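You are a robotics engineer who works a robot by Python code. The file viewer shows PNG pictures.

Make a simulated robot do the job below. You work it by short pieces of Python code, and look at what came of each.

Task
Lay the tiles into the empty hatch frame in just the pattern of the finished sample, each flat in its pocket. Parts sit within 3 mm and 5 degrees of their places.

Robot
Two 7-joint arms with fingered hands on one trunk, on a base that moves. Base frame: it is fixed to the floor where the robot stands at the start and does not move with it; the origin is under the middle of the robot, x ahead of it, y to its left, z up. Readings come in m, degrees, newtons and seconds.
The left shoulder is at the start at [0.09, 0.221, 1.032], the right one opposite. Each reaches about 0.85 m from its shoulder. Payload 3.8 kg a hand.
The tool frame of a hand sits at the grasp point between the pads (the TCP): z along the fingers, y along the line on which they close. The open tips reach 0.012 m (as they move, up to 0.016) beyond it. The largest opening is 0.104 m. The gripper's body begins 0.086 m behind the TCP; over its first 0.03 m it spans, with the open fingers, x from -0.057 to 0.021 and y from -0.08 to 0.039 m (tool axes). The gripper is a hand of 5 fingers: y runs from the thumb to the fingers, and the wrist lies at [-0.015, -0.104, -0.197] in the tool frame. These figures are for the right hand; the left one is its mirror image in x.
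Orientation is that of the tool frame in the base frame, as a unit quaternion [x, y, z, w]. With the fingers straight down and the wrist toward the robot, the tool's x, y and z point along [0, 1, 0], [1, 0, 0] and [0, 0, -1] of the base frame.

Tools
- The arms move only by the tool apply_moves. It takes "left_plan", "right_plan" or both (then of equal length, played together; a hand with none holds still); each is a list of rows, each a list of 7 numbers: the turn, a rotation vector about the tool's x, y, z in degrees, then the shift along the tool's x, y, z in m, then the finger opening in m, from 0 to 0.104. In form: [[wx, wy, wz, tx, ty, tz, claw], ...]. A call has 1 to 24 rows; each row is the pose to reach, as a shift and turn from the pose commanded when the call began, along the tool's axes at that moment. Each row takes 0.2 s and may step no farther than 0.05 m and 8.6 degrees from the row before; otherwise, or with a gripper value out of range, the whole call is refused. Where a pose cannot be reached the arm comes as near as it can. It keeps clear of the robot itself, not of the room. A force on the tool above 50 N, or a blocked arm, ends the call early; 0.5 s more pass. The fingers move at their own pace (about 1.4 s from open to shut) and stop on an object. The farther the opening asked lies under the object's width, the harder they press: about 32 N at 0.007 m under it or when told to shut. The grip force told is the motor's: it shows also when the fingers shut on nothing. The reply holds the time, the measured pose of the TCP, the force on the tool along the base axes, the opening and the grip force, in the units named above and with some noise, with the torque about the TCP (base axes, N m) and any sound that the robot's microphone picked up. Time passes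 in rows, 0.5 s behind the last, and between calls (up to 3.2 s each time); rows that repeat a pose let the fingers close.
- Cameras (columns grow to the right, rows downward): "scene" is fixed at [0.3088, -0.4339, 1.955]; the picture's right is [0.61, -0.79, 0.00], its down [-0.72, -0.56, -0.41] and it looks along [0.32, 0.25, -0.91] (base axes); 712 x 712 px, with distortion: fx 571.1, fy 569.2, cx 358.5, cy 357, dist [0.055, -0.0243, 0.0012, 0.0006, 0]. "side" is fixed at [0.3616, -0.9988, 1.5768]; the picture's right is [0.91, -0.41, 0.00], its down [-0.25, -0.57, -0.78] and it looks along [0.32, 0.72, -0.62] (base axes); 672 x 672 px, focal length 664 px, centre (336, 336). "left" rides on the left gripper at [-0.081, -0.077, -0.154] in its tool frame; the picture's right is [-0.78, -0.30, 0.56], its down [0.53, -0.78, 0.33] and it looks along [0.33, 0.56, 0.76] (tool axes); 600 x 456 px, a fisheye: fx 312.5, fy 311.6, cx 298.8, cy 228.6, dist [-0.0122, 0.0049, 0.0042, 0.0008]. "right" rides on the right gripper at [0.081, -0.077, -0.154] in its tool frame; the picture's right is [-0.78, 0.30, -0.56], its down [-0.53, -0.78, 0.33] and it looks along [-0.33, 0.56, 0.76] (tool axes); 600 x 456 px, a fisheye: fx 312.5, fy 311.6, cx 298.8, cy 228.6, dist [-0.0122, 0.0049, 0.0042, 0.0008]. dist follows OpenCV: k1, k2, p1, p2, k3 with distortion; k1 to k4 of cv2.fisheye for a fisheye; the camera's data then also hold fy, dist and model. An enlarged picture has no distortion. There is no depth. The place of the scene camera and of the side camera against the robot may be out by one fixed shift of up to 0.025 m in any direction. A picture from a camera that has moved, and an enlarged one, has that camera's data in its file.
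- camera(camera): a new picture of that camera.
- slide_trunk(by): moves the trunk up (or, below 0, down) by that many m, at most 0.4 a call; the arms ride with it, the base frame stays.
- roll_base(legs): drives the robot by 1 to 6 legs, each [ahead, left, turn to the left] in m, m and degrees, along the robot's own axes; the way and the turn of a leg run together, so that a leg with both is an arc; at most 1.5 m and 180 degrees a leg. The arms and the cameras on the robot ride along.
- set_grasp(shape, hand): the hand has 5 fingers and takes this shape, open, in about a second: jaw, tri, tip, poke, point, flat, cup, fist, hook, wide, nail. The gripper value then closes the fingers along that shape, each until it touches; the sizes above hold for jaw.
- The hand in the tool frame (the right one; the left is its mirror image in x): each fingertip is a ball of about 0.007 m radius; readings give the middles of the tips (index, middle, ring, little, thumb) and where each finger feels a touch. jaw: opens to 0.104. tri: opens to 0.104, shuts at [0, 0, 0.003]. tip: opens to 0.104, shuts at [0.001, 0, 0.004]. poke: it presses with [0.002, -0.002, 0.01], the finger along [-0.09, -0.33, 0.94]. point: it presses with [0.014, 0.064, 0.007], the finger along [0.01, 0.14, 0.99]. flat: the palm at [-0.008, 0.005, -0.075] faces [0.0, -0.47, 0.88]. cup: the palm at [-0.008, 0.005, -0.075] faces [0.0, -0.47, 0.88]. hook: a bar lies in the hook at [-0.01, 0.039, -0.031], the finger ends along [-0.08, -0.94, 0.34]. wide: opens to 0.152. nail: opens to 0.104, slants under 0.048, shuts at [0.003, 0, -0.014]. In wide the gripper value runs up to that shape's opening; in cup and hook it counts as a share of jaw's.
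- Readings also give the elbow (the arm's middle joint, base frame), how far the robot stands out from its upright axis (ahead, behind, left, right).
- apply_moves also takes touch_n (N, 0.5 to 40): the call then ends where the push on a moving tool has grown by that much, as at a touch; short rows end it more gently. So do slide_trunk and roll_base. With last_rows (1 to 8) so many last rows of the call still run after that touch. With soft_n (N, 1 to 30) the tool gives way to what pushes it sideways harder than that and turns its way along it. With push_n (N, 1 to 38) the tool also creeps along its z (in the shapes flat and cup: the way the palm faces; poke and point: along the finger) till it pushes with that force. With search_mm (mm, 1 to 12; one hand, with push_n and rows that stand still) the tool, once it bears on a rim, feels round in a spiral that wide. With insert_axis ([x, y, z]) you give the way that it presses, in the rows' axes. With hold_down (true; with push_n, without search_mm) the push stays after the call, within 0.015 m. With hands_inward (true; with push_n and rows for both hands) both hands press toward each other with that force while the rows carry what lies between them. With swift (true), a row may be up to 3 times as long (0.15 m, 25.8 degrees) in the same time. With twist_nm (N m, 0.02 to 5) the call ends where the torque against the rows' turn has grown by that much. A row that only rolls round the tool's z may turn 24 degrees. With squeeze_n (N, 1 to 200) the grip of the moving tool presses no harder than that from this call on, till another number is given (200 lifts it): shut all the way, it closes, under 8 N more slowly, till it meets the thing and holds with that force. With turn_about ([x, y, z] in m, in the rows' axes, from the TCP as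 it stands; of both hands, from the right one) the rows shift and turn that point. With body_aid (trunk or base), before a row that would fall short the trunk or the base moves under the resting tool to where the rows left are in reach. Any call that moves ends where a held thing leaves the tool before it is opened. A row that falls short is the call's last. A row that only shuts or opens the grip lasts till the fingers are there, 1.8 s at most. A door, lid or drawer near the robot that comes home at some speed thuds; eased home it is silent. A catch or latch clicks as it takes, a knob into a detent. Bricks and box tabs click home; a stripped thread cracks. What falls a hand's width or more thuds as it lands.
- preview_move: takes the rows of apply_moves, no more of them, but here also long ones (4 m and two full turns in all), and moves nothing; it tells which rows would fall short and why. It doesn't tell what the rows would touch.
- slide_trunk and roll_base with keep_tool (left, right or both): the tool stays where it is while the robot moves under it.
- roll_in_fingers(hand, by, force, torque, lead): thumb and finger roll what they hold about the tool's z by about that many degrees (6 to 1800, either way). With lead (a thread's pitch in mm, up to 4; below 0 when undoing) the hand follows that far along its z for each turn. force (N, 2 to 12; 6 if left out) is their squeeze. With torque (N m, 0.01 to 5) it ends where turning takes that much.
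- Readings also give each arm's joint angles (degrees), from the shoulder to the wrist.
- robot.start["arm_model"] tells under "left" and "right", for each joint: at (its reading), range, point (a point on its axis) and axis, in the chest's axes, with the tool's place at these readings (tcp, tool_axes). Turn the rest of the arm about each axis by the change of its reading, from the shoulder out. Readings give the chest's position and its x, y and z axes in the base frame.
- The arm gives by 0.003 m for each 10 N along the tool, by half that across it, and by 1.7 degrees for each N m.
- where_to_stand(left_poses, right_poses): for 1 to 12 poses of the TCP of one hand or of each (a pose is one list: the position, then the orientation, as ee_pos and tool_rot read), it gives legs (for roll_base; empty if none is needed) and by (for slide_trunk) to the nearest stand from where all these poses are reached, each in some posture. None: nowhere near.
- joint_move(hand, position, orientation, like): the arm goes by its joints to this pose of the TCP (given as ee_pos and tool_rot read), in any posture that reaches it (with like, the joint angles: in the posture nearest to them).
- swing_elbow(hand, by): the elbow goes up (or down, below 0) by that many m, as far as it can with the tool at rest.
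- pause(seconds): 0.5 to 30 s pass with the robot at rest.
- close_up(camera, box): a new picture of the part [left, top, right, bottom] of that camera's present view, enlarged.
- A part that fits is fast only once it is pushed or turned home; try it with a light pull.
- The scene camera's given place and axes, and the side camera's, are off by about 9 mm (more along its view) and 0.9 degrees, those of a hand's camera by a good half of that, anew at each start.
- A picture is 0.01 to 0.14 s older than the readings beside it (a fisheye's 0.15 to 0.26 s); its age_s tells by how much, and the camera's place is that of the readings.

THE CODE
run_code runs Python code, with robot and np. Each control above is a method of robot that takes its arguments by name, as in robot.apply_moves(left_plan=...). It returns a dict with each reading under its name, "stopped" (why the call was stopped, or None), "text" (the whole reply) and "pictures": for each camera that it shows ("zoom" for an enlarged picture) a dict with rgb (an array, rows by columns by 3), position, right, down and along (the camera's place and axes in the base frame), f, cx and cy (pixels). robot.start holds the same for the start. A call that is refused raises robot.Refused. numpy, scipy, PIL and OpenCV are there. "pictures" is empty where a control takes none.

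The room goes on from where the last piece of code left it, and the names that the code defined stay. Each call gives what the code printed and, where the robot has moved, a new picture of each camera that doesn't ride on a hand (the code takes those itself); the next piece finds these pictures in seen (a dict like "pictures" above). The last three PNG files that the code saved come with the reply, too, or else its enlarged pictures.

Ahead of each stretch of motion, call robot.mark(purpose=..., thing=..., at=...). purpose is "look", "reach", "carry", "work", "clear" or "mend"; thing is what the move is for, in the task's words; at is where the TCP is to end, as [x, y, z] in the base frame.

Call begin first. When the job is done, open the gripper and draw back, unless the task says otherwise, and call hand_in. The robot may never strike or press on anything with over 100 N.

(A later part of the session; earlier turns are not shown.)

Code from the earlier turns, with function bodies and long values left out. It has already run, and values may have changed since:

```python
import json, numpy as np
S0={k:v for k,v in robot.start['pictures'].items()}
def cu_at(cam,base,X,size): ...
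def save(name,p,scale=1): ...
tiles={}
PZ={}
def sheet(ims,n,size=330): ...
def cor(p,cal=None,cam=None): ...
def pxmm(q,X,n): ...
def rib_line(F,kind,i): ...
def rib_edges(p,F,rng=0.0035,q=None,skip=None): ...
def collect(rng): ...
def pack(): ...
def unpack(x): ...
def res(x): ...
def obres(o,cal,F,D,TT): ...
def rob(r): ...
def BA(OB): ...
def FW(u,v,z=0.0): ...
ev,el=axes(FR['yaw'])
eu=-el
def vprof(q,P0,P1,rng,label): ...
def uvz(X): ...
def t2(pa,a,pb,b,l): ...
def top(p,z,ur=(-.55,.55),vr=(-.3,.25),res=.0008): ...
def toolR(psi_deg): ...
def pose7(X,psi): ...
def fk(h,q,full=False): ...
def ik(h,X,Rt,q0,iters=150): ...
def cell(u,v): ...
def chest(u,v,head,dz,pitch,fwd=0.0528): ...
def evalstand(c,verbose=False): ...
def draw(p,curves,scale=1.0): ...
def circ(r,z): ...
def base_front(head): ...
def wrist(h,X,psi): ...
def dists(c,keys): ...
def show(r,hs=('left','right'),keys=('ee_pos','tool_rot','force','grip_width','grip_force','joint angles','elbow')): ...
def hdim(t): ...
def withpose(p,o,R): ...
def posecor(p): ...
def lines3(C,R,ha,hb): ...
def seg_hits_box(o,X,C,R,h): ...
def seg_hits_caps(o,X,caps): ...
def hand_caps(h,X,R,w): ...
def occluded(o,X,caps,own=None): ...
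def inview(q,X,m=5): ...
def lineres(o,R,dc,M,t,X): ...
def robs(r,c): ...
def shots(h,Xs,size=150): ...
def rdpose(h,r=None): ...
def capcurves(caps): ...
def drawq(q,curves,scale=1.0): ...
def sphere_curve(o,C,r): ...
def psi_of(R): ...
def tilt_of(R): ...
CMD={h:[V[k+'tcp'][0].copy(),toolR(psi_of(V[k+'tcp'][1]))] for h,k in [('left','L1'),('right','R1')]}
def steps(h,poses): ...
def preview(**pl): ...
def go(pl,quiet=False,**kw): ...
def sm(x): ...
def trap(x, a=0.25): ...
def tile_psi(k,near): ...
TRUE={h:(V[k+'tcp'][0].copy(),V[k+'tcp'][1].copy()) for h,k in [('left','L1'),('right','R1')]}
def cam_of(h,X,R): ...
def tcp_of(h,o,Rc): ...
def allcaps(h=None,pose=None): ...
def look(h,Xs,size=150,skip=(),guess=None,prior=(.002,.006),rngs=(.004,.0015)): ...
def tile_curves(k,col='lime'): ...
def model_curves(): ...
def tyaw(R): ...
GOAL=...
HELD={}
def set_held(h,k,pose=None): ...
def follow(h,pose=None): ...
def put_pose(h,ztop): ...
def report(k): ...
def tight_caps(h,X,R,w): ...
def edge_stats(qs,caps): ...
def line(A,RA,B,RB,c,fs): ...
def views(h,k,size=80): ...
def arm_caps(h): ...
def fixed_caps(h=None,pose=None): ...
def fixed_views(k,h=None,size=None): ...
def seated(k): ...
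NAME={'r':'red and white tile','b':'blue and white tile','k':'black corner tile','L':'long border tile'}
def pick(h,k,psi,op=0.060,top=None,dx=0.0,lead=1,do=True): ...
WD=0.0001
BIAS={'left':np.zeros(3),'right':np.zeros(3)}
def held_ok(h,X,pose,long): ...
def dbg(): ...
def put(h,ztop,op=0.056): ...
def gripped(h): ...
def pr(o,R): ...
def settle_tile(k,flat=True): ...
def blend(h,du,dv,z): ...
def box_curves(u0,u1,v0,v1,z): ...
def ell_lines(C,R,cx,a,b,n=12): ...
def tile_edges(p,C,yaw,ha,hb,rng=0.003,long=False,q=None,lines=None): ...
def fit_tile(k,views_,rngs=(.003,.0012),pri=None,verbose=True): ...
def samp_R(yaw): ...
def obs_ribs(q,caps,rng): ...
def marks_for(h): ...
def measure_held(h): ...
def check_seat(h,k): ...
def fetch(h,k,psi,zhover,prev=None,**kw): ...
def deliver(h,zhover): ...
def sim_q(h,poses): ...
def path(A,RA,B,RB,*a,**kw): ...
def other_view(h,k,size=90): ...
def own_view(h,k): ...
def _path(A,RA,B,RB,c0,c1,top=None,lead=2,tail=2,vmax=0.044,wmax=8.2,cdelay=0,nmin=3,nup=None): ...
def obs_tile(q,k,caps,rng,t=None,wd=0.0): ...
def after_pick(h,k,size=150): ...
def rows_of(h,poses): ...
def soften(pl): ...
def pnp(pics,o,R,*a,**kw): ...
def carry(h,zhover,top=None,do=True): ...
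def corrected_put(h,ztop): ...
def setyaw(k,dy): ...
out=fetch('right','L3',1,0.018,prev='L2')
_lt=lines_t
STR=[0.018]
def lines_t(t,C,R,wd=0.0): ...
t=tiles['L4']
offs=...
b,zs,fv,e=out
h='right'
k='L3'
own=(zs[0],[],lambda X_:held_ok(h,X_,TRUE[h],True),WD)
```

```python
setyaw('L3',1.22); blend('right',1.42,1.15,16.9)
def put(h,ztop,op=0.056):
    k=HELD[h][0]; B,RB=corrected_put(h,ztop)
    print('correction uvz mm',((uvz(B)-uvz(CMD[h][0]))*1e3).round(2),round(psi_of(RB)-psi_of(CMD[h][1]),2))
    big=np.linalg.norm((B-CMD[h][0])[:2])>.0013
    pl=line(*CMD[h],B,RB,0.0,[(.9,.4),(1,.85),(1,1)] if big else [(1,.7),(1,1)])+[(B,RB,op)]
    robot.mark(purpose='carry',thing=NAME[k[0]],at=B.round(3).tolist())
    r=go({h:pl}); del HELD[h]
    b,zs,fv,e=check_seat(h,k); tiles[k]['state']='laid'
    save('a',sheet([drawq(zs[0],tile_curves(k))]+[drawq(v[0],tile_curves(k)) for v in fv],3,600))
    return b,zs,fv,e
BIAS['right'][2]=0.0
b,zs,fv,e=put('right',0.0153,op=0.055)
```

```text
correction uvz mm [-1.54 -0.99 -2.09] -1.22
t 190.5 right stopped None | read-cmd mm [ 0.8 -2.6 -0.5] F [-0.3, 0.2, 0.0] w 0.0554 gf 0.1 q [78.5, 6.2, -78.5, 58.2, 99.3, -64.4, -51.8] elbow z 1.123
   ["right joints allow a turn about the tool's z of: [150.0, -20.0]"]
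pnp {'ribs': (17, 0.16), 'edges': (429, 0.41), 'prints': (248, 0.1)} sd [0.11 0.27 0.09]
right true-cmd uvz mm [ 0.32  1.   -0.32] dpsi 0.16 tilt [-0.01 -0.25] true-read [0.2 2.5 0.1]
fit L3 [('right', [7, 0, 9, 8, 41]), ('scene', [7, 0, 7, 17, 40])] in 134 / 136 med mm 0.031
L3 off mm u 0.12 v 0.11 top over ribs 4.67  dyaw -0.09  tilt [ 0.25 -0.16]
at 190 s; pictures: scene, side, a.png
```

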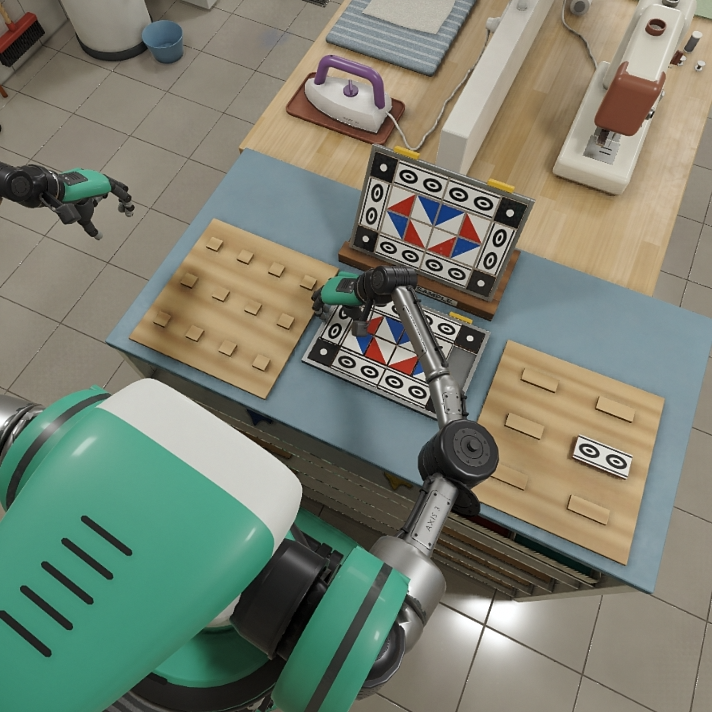

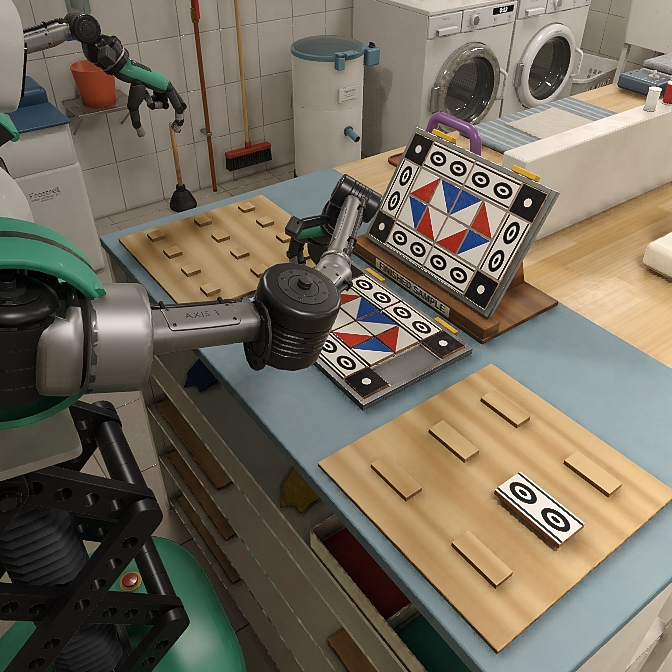

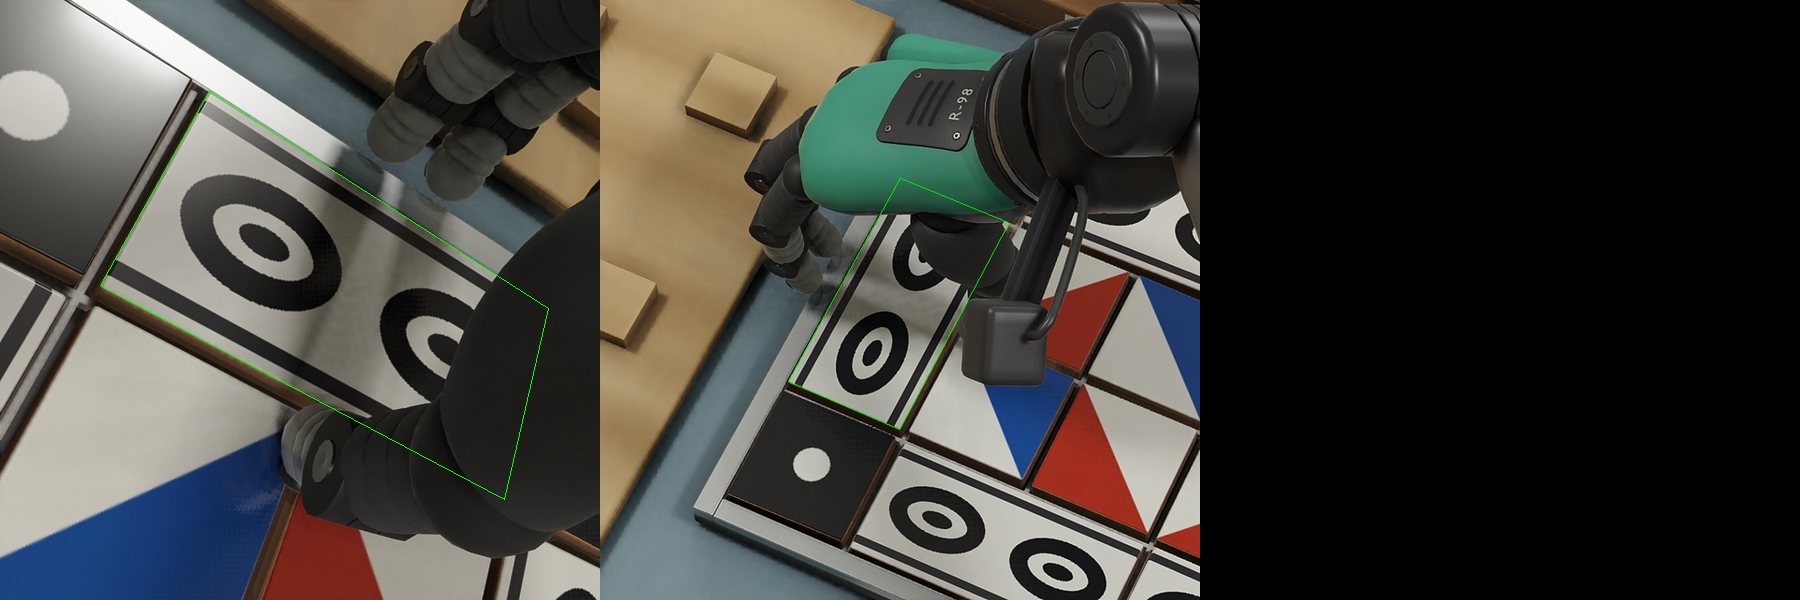

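```python
BIAS['right']=0.0007*ev+0.0005*eu
out=fetch('right','L4',1,0.0185,prev='L3')
```

```text
L4 21 [0.042 6.535] every row is in reach
t 196.1 right stopped None | read-cmd mm [-2.2 -5.4 -0.9] F [0.0, 0.7, -0.2] w 0.0435 gf 8.1 q [66.4, 80.2, -73.1, 89.2, 83.8, -41.8, 2.5] elbow z 1.1687
   ['right_touch: [[0.0097, 0.0228, 0.0039], [-0.0088, 0.0235, 0.0036], -, -, [0.0003, -0.025, 0.0036]]', "right joints allow a turn about the tool's z of: [160.0, -80.0]"]
no landmarks; commanded pose used
right true-cmd uvz mm [-0. -0. -0.] dpsi 0.0 tilt [ 0. -0.] true-read [2.2 5.4 0.9]
fit L4 [('right', [7, 0, 10, 14, 41])] in 72 / 72 med mm 0.021
tile moved mm [ 0.13 -0.21  0.37] -0.35 in hand [-0.24  0.08  1.93]
fit L3 [('side', [7, 7, 24, 24, 70]), ('scene', [7, 7, 24, 24, 70])] in 264 / 264 med mm 0.03
L3 off mm u 0.17 v 0.06 top over ribs 4.88  dyaw -0.06  tilt [ 0.15 -0.06]
L4 19 [0.027 7.755] psi 90.4 every row is in reach
t 200.2 right stopped None | read-cmd mm [-1.  -3.5 -0.2] F [0.1, 0.0, -0.8] w 0.0422 gf 8.0 q [77.2, 38.0, -75.4, 67.6, 111.4, -75.2, -73.8] elbow z 1.1316
   ['right_touch: [[0.0093, 0.0233, 0.0042], [-0.0077, 0.0231, 0.0045], -, -, [0.0003, -0.0257, 0.0027]]', "right joints allow a turn about the tool's z of: [250.0, -60.0]"]
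pnp {'ribs': (31, 0.07), 'edges': (613, 0.37), 'prints': (329, 0.12)} sd [0.17 0.08 0.17]
right true-cmd uvz mm [ 0.65  0.59 -0.68] dpsi -0.01 tilt [-0.35  0.02] true-read [ 1.8  2.9 -0.5]
fit L4 [('right', [7, 0, 10, 6, 41])] in 62 / 64 med mm 0.032
L4 off mm u 0.89 v -0.27 top over ribs 17.78  dyaw -0.18  tilt [0.17 0.51]
fit L4 [('right', [7, 0, 10, 6, 41]), ('scene', [7, 0, 9, 8, 41])] in 128 / 129 med mm 0.033
in hand mm [ 0.08 -0.96  1.63] was [-0.24 -0.07  1.93]
L4 off mm u 1.03 v -0.42 top over ribs 18.12  dyaw 0.12  tilt [-0.21  0.99]
at 200 s; pictures: scene, side, a.png
```

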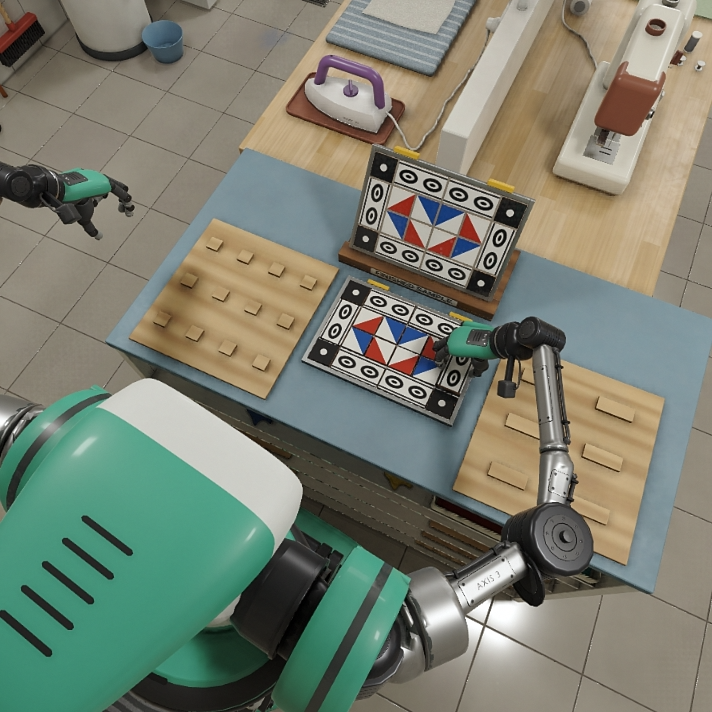

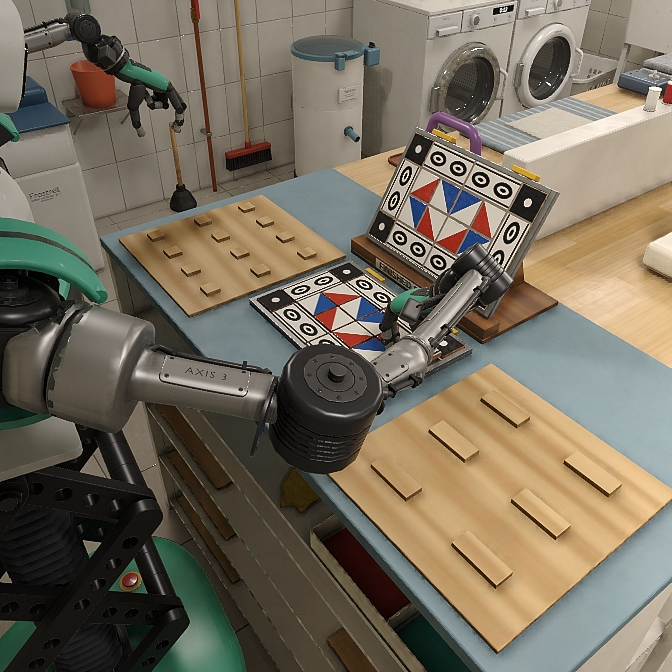

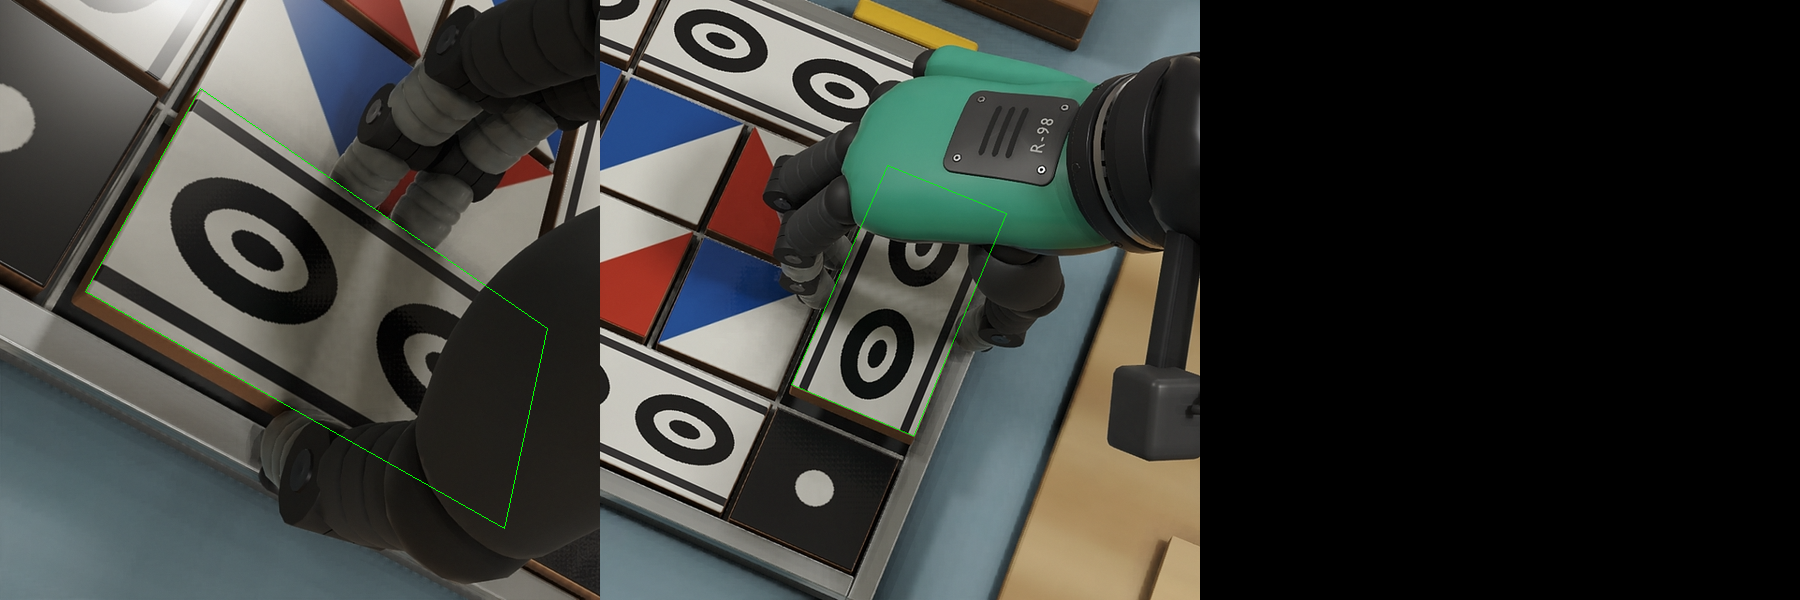

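```python
setyaw('L4',0.0); blend('right',0.97,-0.35,18.0)
b,zs,fv,e=put('right',0.0158,op=0.055)
print(e)
```

```text
correction uvz mm [-1.2   0.49 -2.88] 0.0
t 202.0 right stopped None | read-cmd mm [-1.1 -3.1  1. ] F [-0.7, -0.1, -0.2] w 0.0546 gf 0.1 q [77.0, 37.8, -75.4, 67.4, 111.2, -75.0, -73.9] elbow z 1.1277
   ["right joints allow a turn about the tool's z of: [250.0, -50.0]"]
pnp {'ribs': (17, 0.04), 'edges': (643, 0.41), 'prints': (323, 0.12), 'sample': (9, 0.35)} sd [0.14 0.07 0.19]
right true-cmd uvz mm [0.38 0.19 0.05] dpsi -0.01 tilt [-0.33  0.05] true-read [ 1.3  2.8 -0.9]
fit L4 [('right', [7, 0, 10, 14, 41]), ('scene', [7, 0, 13, 16, 47])] in 150 / 155 med mm 0.025
L4 off mm u -0.60 v -0.25 top over ribs 4.73  dyaw -0.10  tilt [-0.02 -0.08]
(array([-0.0006, -0.0002,  0.0047]), np.float64(-0.09797210827628078))
at 202 s; pictures: scene, side, a.png
```

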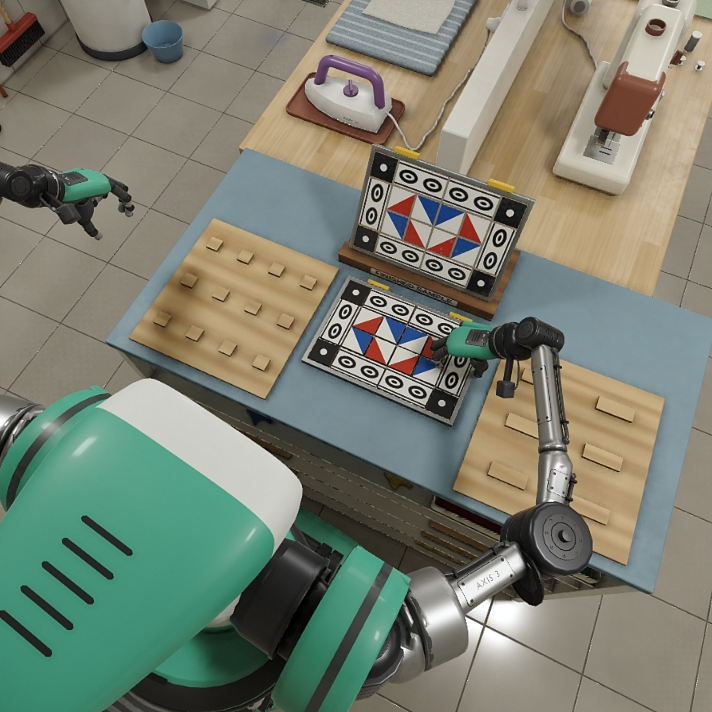

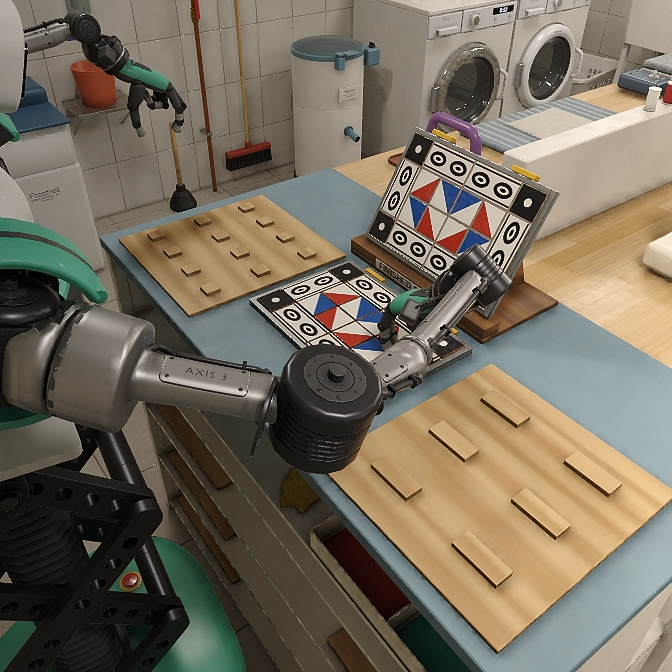

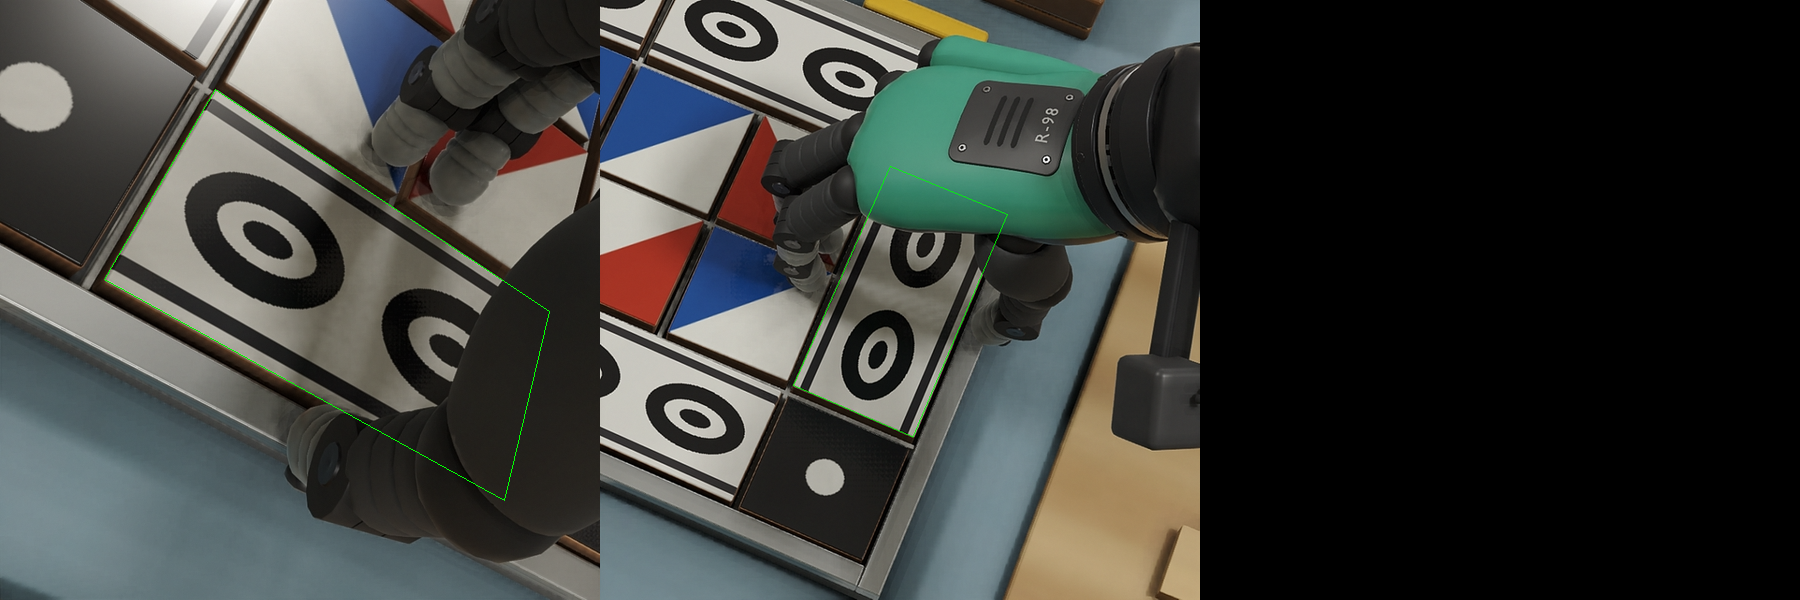

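```python
print(uvz(CMD['right'][0]),psi_of(CMD['right'][1]))
pl=path(*CMD['right'],FW(0.34,-0.10,0.15),toolR(45),0.055,0.07,top=FW(0,0,0.15)[2],lead=1,tail=0,nup=8)
for p in pl: print((uvz(p[0])*1e3).round(1),round(psi_of(p[1]),1),round(p[2],3))
print(preview(right=pl))
```

```text
[ 0.128  -0.0004  0.0176] 90.35201203872464
[128.   -0.4  23.2] 90.4 0.07
[134.6  -3.5  38.3] 89.0 0.07
[154.1 -12.7  59.5] 84.8 0.07
[185.1 -27.2  83.8] 78.1 0.07
[217.7 -42.6 108.1] 71.2 0.07
[250.3 -57.9 129.3] 64.2 0.07
[282.9 -73.2 144.3] 57.2 0.07
[313.9 -87.7 150. ] 50.6 0.07
[333.5 -96.9 150. ] 46.4 0.07
[ 340. -100.  150.] 45.0 0.07
every row is in reach
right fingertips at the last pose, as now bent (base frame): [[0.751, -0.512, 1.039], [0.765, -0.521, 1.039], [0.757, -0.565, 1.1], [0.766, -0.572, 1.105], [0.72, -0.576, 1.04]]
at 202 s; pictures: scene, side
```

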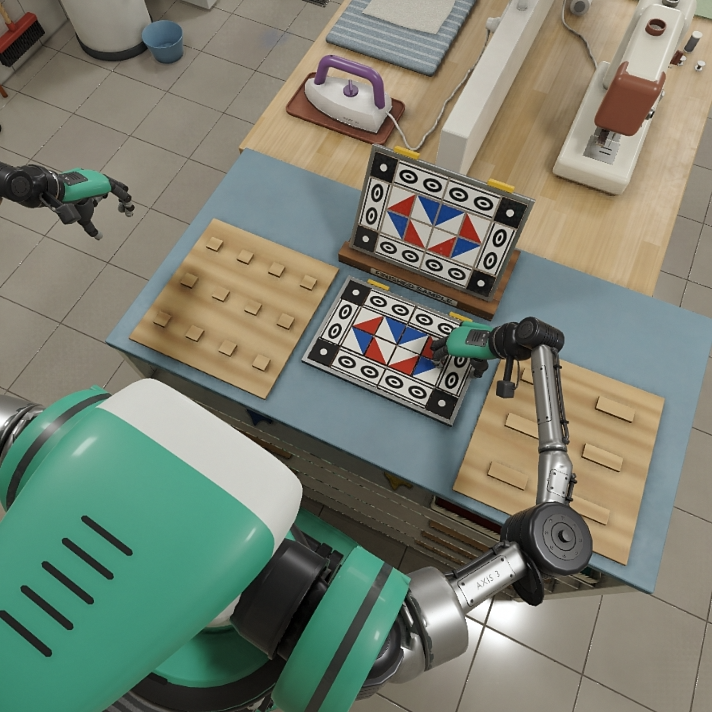

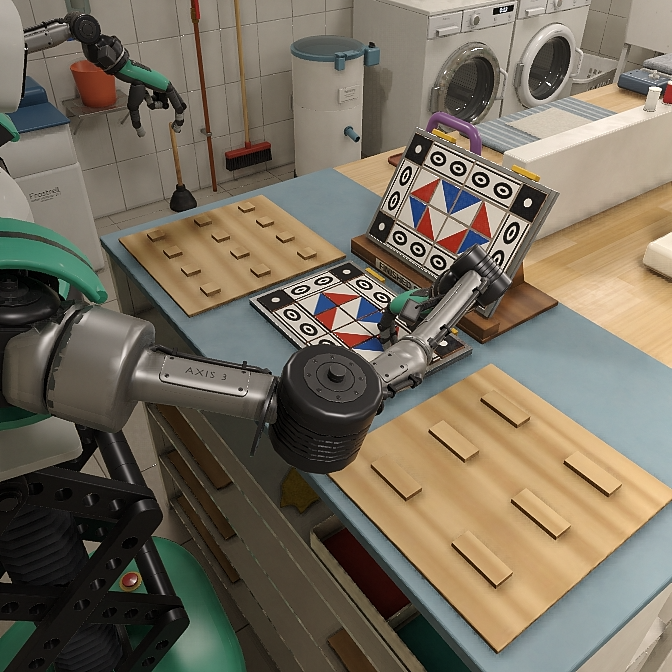

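```python
B=FW(0.36,-0.12,0.16)
pl=path(*CMD['right'],B,toolR(30),0.055,0.08,top=FW(0,0,0.16)[2],lead=1,tail=0,nup=8)
pl=[(X,R,0.055 if i<2 else 0.08) for i,(X,R,c) in enumerate(pl)]
t=preview(right=pl); print(t)
if t.startswith('every row'):
    robot.mark(purpose='clear',thing='long border tile',at=B.round(3).tolist())
    r=go({'right':pl})
```

```text
every row is in reach
right fingertips at the last pose, as now bent (base frame): [[0.743, -0.54, 1.049], [0.755, -0.552, 1.049], [0.736, -0.593, 1.11], [0.743, -0.601, 1.115], [0.698, -0.594, 1.05]]
t 204.5 right stopped None | read-cmd mm [-1.7 -3.  -0.1] F [0.7, 0.1, -0.3] w 0.081 gf 0.1 q [80.7, 91.8, -67.4, 105.9, 107.1, -63.3, -24.2] elbow z 1.2048
   ["right joints allow a turn about the tool's z of: [110.0, -150.0]"]
at 205 s; pictures: scene, side
```

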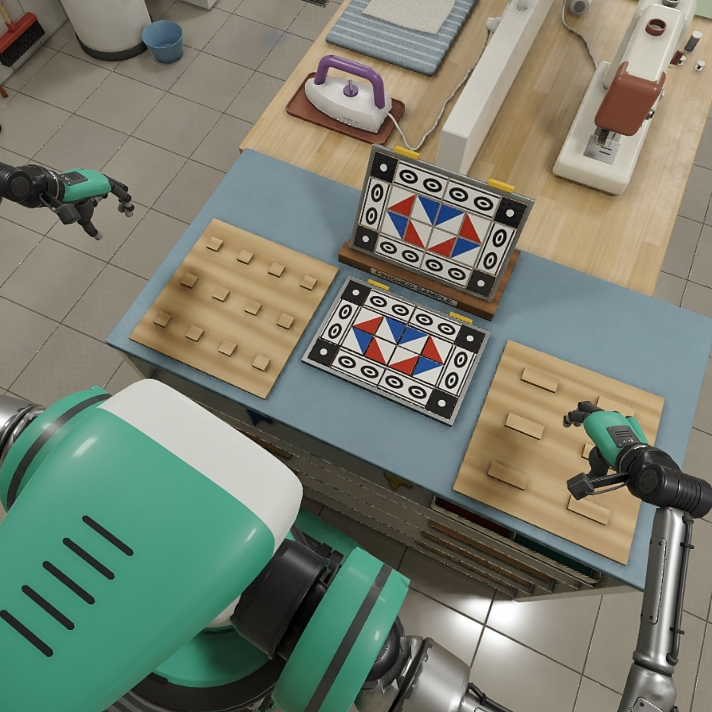

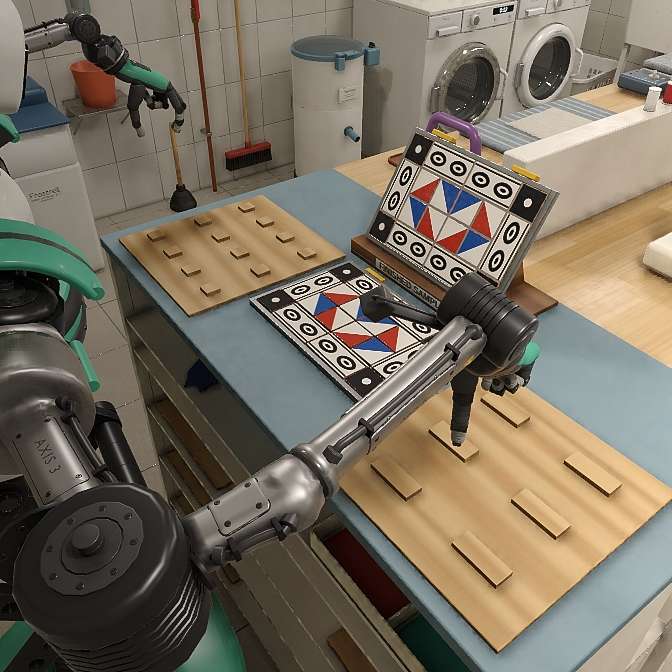

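```python
import cv2
for k in GOAL:
    try: settle_tile(k,flat=False)
    except Exception as ex: print(k,'err',ex)
z1=robot.close_up(camera='scene',box=[295,245,495,445])['pictures']['zoom']['rgb']
z2=robot.close_up(camera='scene',box=[340,125,540,325])['pictures']['zoom']['rgb']
z3=robot.close_up(camera='side',box=[240,230,440,430])['pictures']['zoom']['rgb']
save('a',sheet([z1,z2],2,900)); save('b',sheet([z3],1,900))
```

```text
fit rA [('side', [11, 11, 11, 11, 14]), ('scene', [11, 11, 11, 11, 14])] in 102 / 116 med mm 0.032
rA off mm u -0.04 v 0.15 top over ribs 4.87  dyaw 0.31  tilt [ 0.02 -0.14]
fit bA [('side', [0, 11, 11, 1, 12]), ('scene', [11, 11, 11, 11, 14])] in 82 / 93 med mm 0.04
bA off mm u -0.44 v 0.49 top over ribs 4.94  dyaw -0.56  tilt [-0.06 -0.3 ]
fit bC [('scene', [11, 11, 11, 11, 14])] in 51 / 58 med mm 0.03
bC off mm u 0.01 v -1.54 top over ribs 6.00  dyaw -0.17  tilt [ 0.1 -0.2]
fit rB [('scene', [11, 11, 11, 11, 14])] in 47 / 58 med mm 0.027
rB off mm u -0.19 v -1.74 top over ribs 7.35  dyaw -0.35  tilt [0.17 0.41]
fit bD [('side', [11, 11, 11, 11, 14]), ('scene', [11, 11, 11, 11, 14])] in 106 / 116 med mm 0.051
bD off mm u -0.49 v 0.78 top over ribs 4.89  dyaw -0.24  tilt [ 0.08 -0.24]
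fit rD [('side', [11, 11, 11, 11, 14]), ('scene', [11, 11, 11, 11, 14])] in 96 / 116 med mm 0.038
rD off mm u -0.27 v 0.42 top over ribs 4.94  dyaw 0.33  tilt [0.27 0.02]
fit rC [('side', [0, 11, 3, 10, 11]), ('scene', [11, 11, 11, 11, 14])] in 83 / 93 med mm 0.03
rC off mm u -0.41 v 0.00 top over ribs 4.91  dyaw -0.07  tilt [ 0.01 -0.05]
fit bB [('scene', [11, 11, 11, 11, 14])] in 51 / 58 med mm 0.051
bB off mm u 0.65 v -1.51 top over ribs 8.45  dyaw 1.20  tilt [1.39 0.2 ]
fit k1 [('side', [11, 11, 11, 11, 12]), ('scene', [11, 11, 11, 11, 12])] in 103 / 112 med mm 0.036
k1 off mm u -0.06 v -0.35 top over ribs 4.75  dyaw -0.07  tilt [-0.11  0.09]
fit k2 [('side', [11, 11, 11, 11, 12]), ('scene', [11, 11, 11, 11, 12])] in 93 / 112 med mm 0.036
k2 off mm u 0.28 v 0.29 top over ribs 4.87  dyaw 0.99  tilt [0.01 0.33]
fit k4 [('scene', [11, 11, 11, 11, 12])] in 56 / 56 med mm 0.024
k4 off mm u -0.40 v 0.59 top over ribs 3.73  dyaw 0.01  tilt [0.35 0.1 ]
fit k3 [('scene', [11, 11, 11, 11, 12])] in 42 / 56 med mm 0.05
k3 off mm u -0.64 v -0.74 top over ribs 4.78  dyaw -0.20  tilt [ 0.17 -0.12]
fit L5 [('side', [7, 7, 24, 24, 70]), ('scene', [7, 7, 24, 24, 70])] in 258 / 264 med mm 0.043
L5 off mm u 0.50 v -0.26 top over ribs 4.95  dyaw -0.01  tilt [ 0.11 -0.33]
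fit L6 [('side', [7, 0, 12, 10, 34]), ('scene', [7, 7, 24, 24, 70])] in 179 / 195 med mm 0.04
L6 off mm u 0.20 v 0.37 top over ribs 4.87  dyaw -0.56  tilt [ 0.11 -0.28]
fit L1 [('side', [7, 0, 12, 11, 33]), ('scene', [7, 7, 24, 24, 70])] in 193 / 195 med mm 0.033
L1 off mm u -0.08 v 0.03 top over ribs 4.86  dyaw 0.99  tilt [ 0.16 -0.19]
fit L2 [('scene', [7, 7, 24, 24, 70])] in 132 / 132 med mm 0.031
L2 off mm u 0.75 v -0.30 top over ribs 5.91  dyaw -0.49  tilt [ 0.44 -0.21]
fit L3 [('side', [7, 7, 24, 24, 70]), ('scene', [7, 7, 24, 24, 70])] in 264 / 264 med mm 0.031
L3 off mm u 0.17 v 0.07 top over ribs 4.88  dyaw -0.07  tilt [ 0.2  -0.08]
fit L4 [('scene', [7, 7, 24, 24, 70])] in 128 / 132 med mm 0.056
L4 off mm u -0.61 v -1.69 top over ribs 8.29  dyaw -0.05  tilt [-0.03 -0.46]
at 205 s; pictures: a.png, b.png
```

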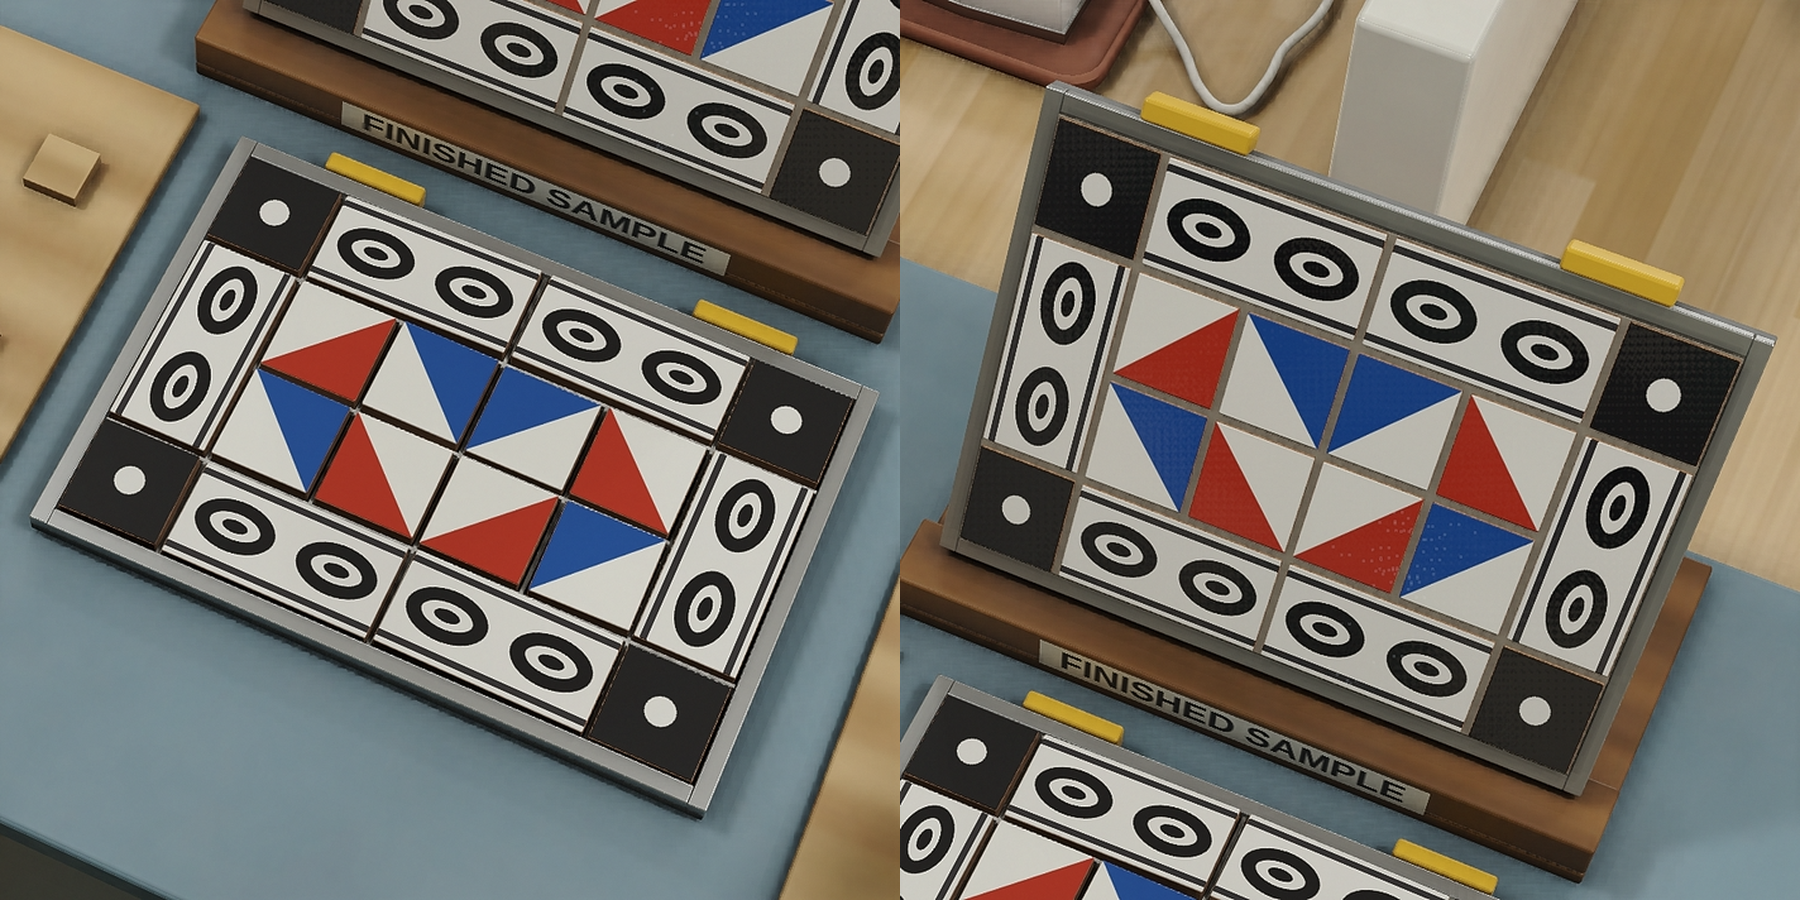

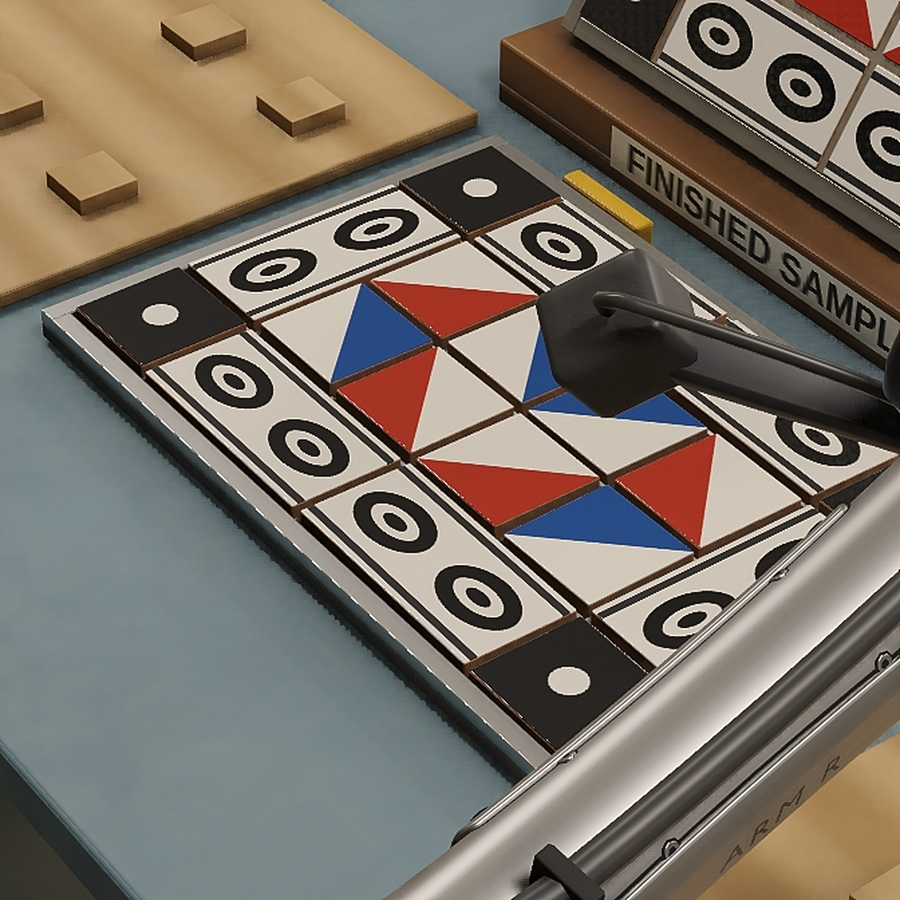

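```python
p=robot.camera(camera='right')['pictures']['right']; save('a',p['rgb'])
```

```text
at 205 s; pictures: a.png
```

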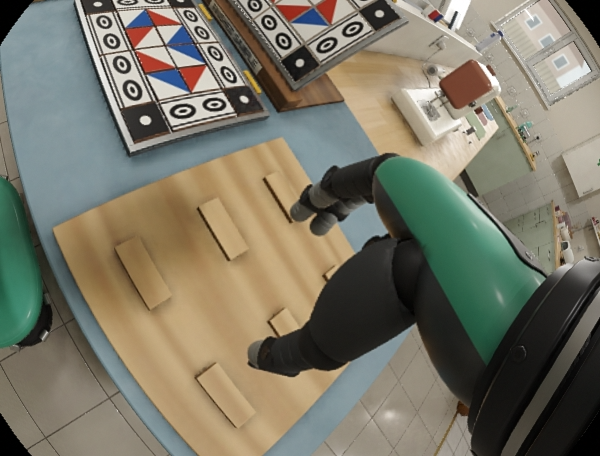

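```python
ims=[]
for k in ['bC','rB','bB','k4','k3','L2','L4']:
    t=tiles[k]; seated(k); C=t['C'].copy()
    vs=[(cor(cu_at(c,cor(S0[c]),C,112 if t['long'] else 80)),[],None,0.0) for c in ('side','scene')]
    try:
        t['C'],t['R']=fit_tile(k,vs,(.002,.001),pri=(.002,.003,.05)); report(k)
    except Exception as ex: print(k,'err',ex)
    ims.append(drawq(vs[0][0],tile_curves(k)))
z=robot.close_up(camera='right',box=[70,0,290,168])['pictures']['zoom']['rgb']
save('a',sheet(ims,4,450)); save('b',z)
```

```text
fit bC [('side', [5, 11, 11, 7, 14]), ('scene', [11, 11, 11, 11, 14])] in 94 / 106 med mm 0.051
bC off mm u -0.10 v -1.04 top over ribs 5.02  dyaw -0.13  tilt [ 0.22 -0.18]
fit rB [('side', [11, 11, 0, 11, 14]), ('scene', [11, 11, 11, 11, 14])] in 87 / 105 med mm 0.031
rB off mm u -0.27 v -0.62 top over ribs 5.11  dyaw -0.33  tilt [0.17 0.2 ]
fit bB [('side', [11, 0, 11, 11, 14]), ('scene', [11, 11, 11, 11, 14])] in 90 / 105 med mm 0.053
bB off mm u 0.59 v 0.04 top over ribs 5.05  dyaw 0.87  tilt [ 0.36 -0.28]
fit k4 [('side', [9, 7, 2, 0, 2]), ('scene', [11, 11, 11, 11, 12])] in 67 / 76 med mm 0.036
k4 off mm u -0.40 v 0.23 top over ribs 4.40  dyaw 0.03  tilt [0.36 0.13]
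fit k3 [('side', [11, 8, 11, 9, 12]), ('scene', [11, 11, 11, 11, 12])] in 78 / 107 med mm 0.054
k3 off mm u -0.62 v -0.77 top over ribs 4.76  dyaw -0.19  tilt [-0.36  0.29]
fit L2 [('side', [0, 7, 20, 6, 30]), ('scene', [7, 7, 24, 24, 70])] in 187 / 195 med mm 0.036
L2 off mm u 0.67 v 0.22 top over ribs 4.96  dyaw -0.63  tilt [ 0.15 -0.28]
fit L4 [('side', [7, 0, 3, 24, 38]), ('scene', [7, 7, 24, 24, 70])] in 174 / 204 med mm 0.039
L4 off mm u -0.65 v -0.22 top over ribs 4.70  dyaw -0.08  tilt [ 0.35 -0.08]
at 205 s; pictures: a.png, b.png
```

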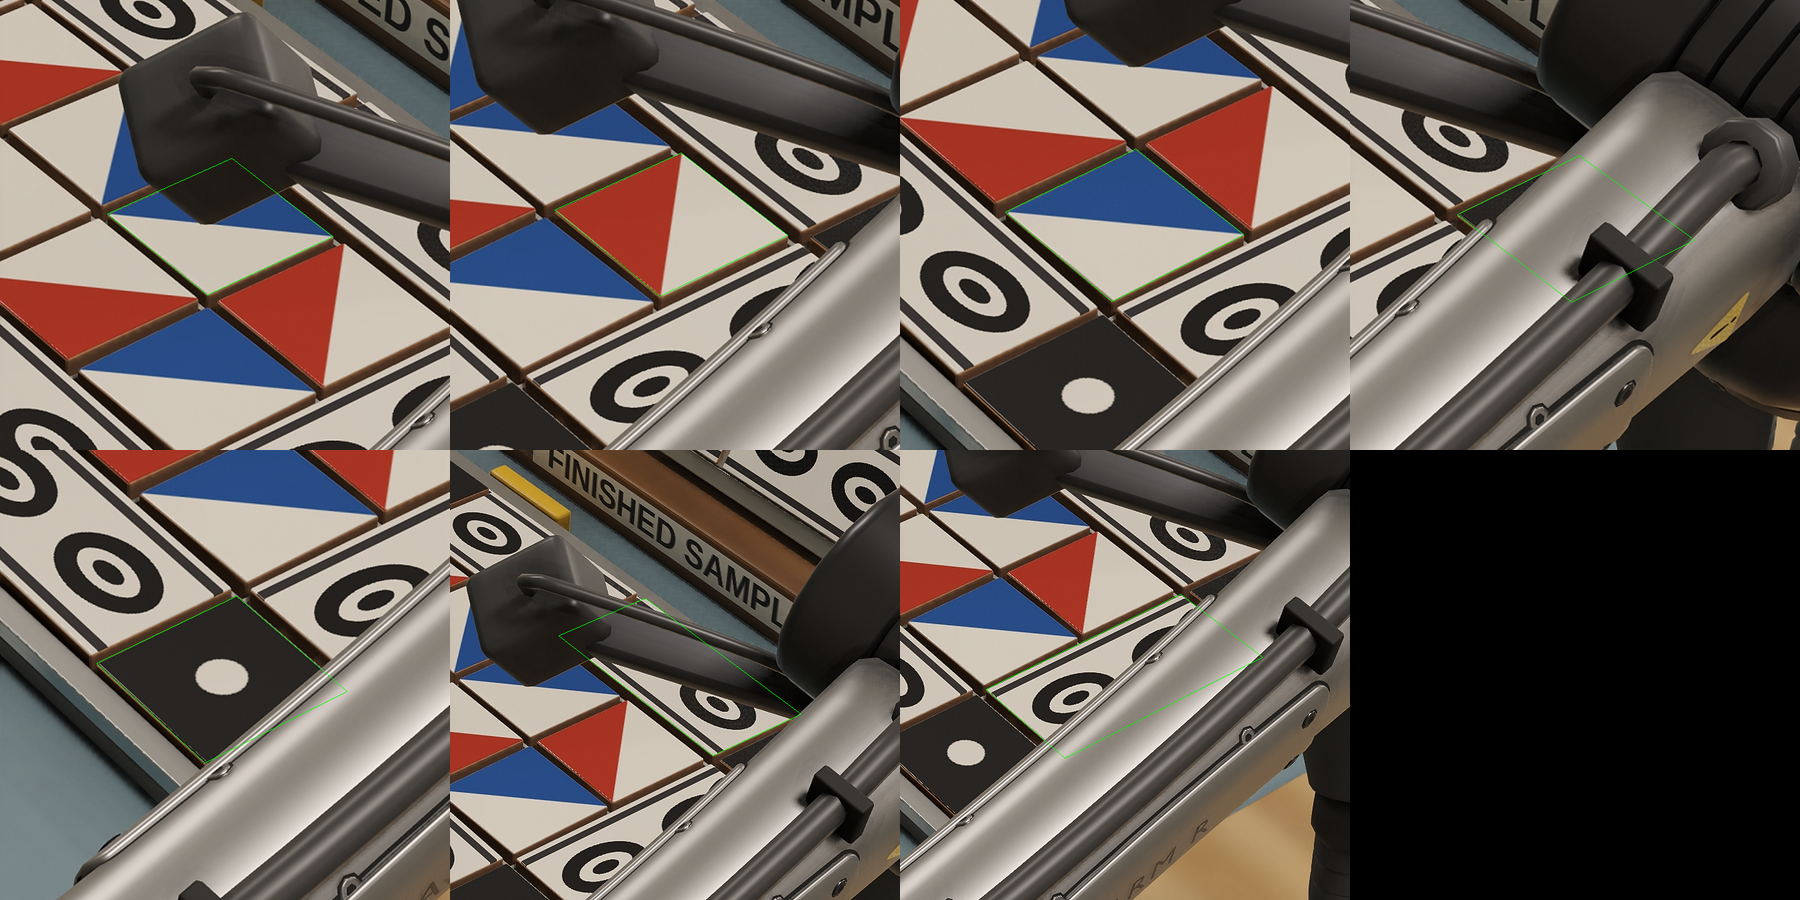

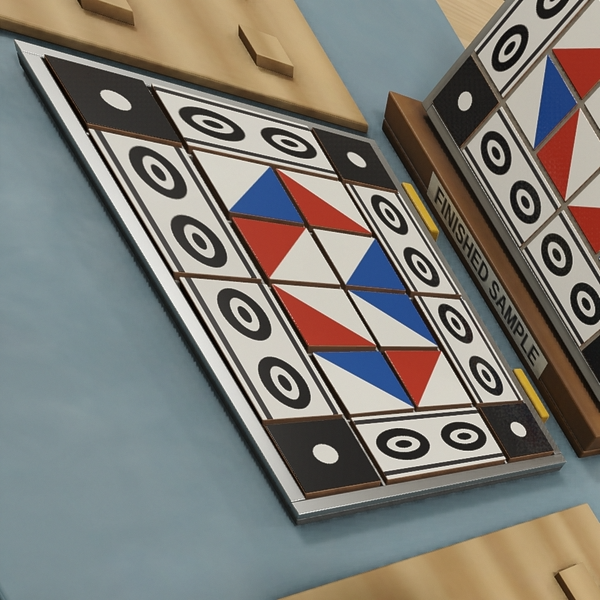

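Request:
hand_in()

```text
Handed in.
```

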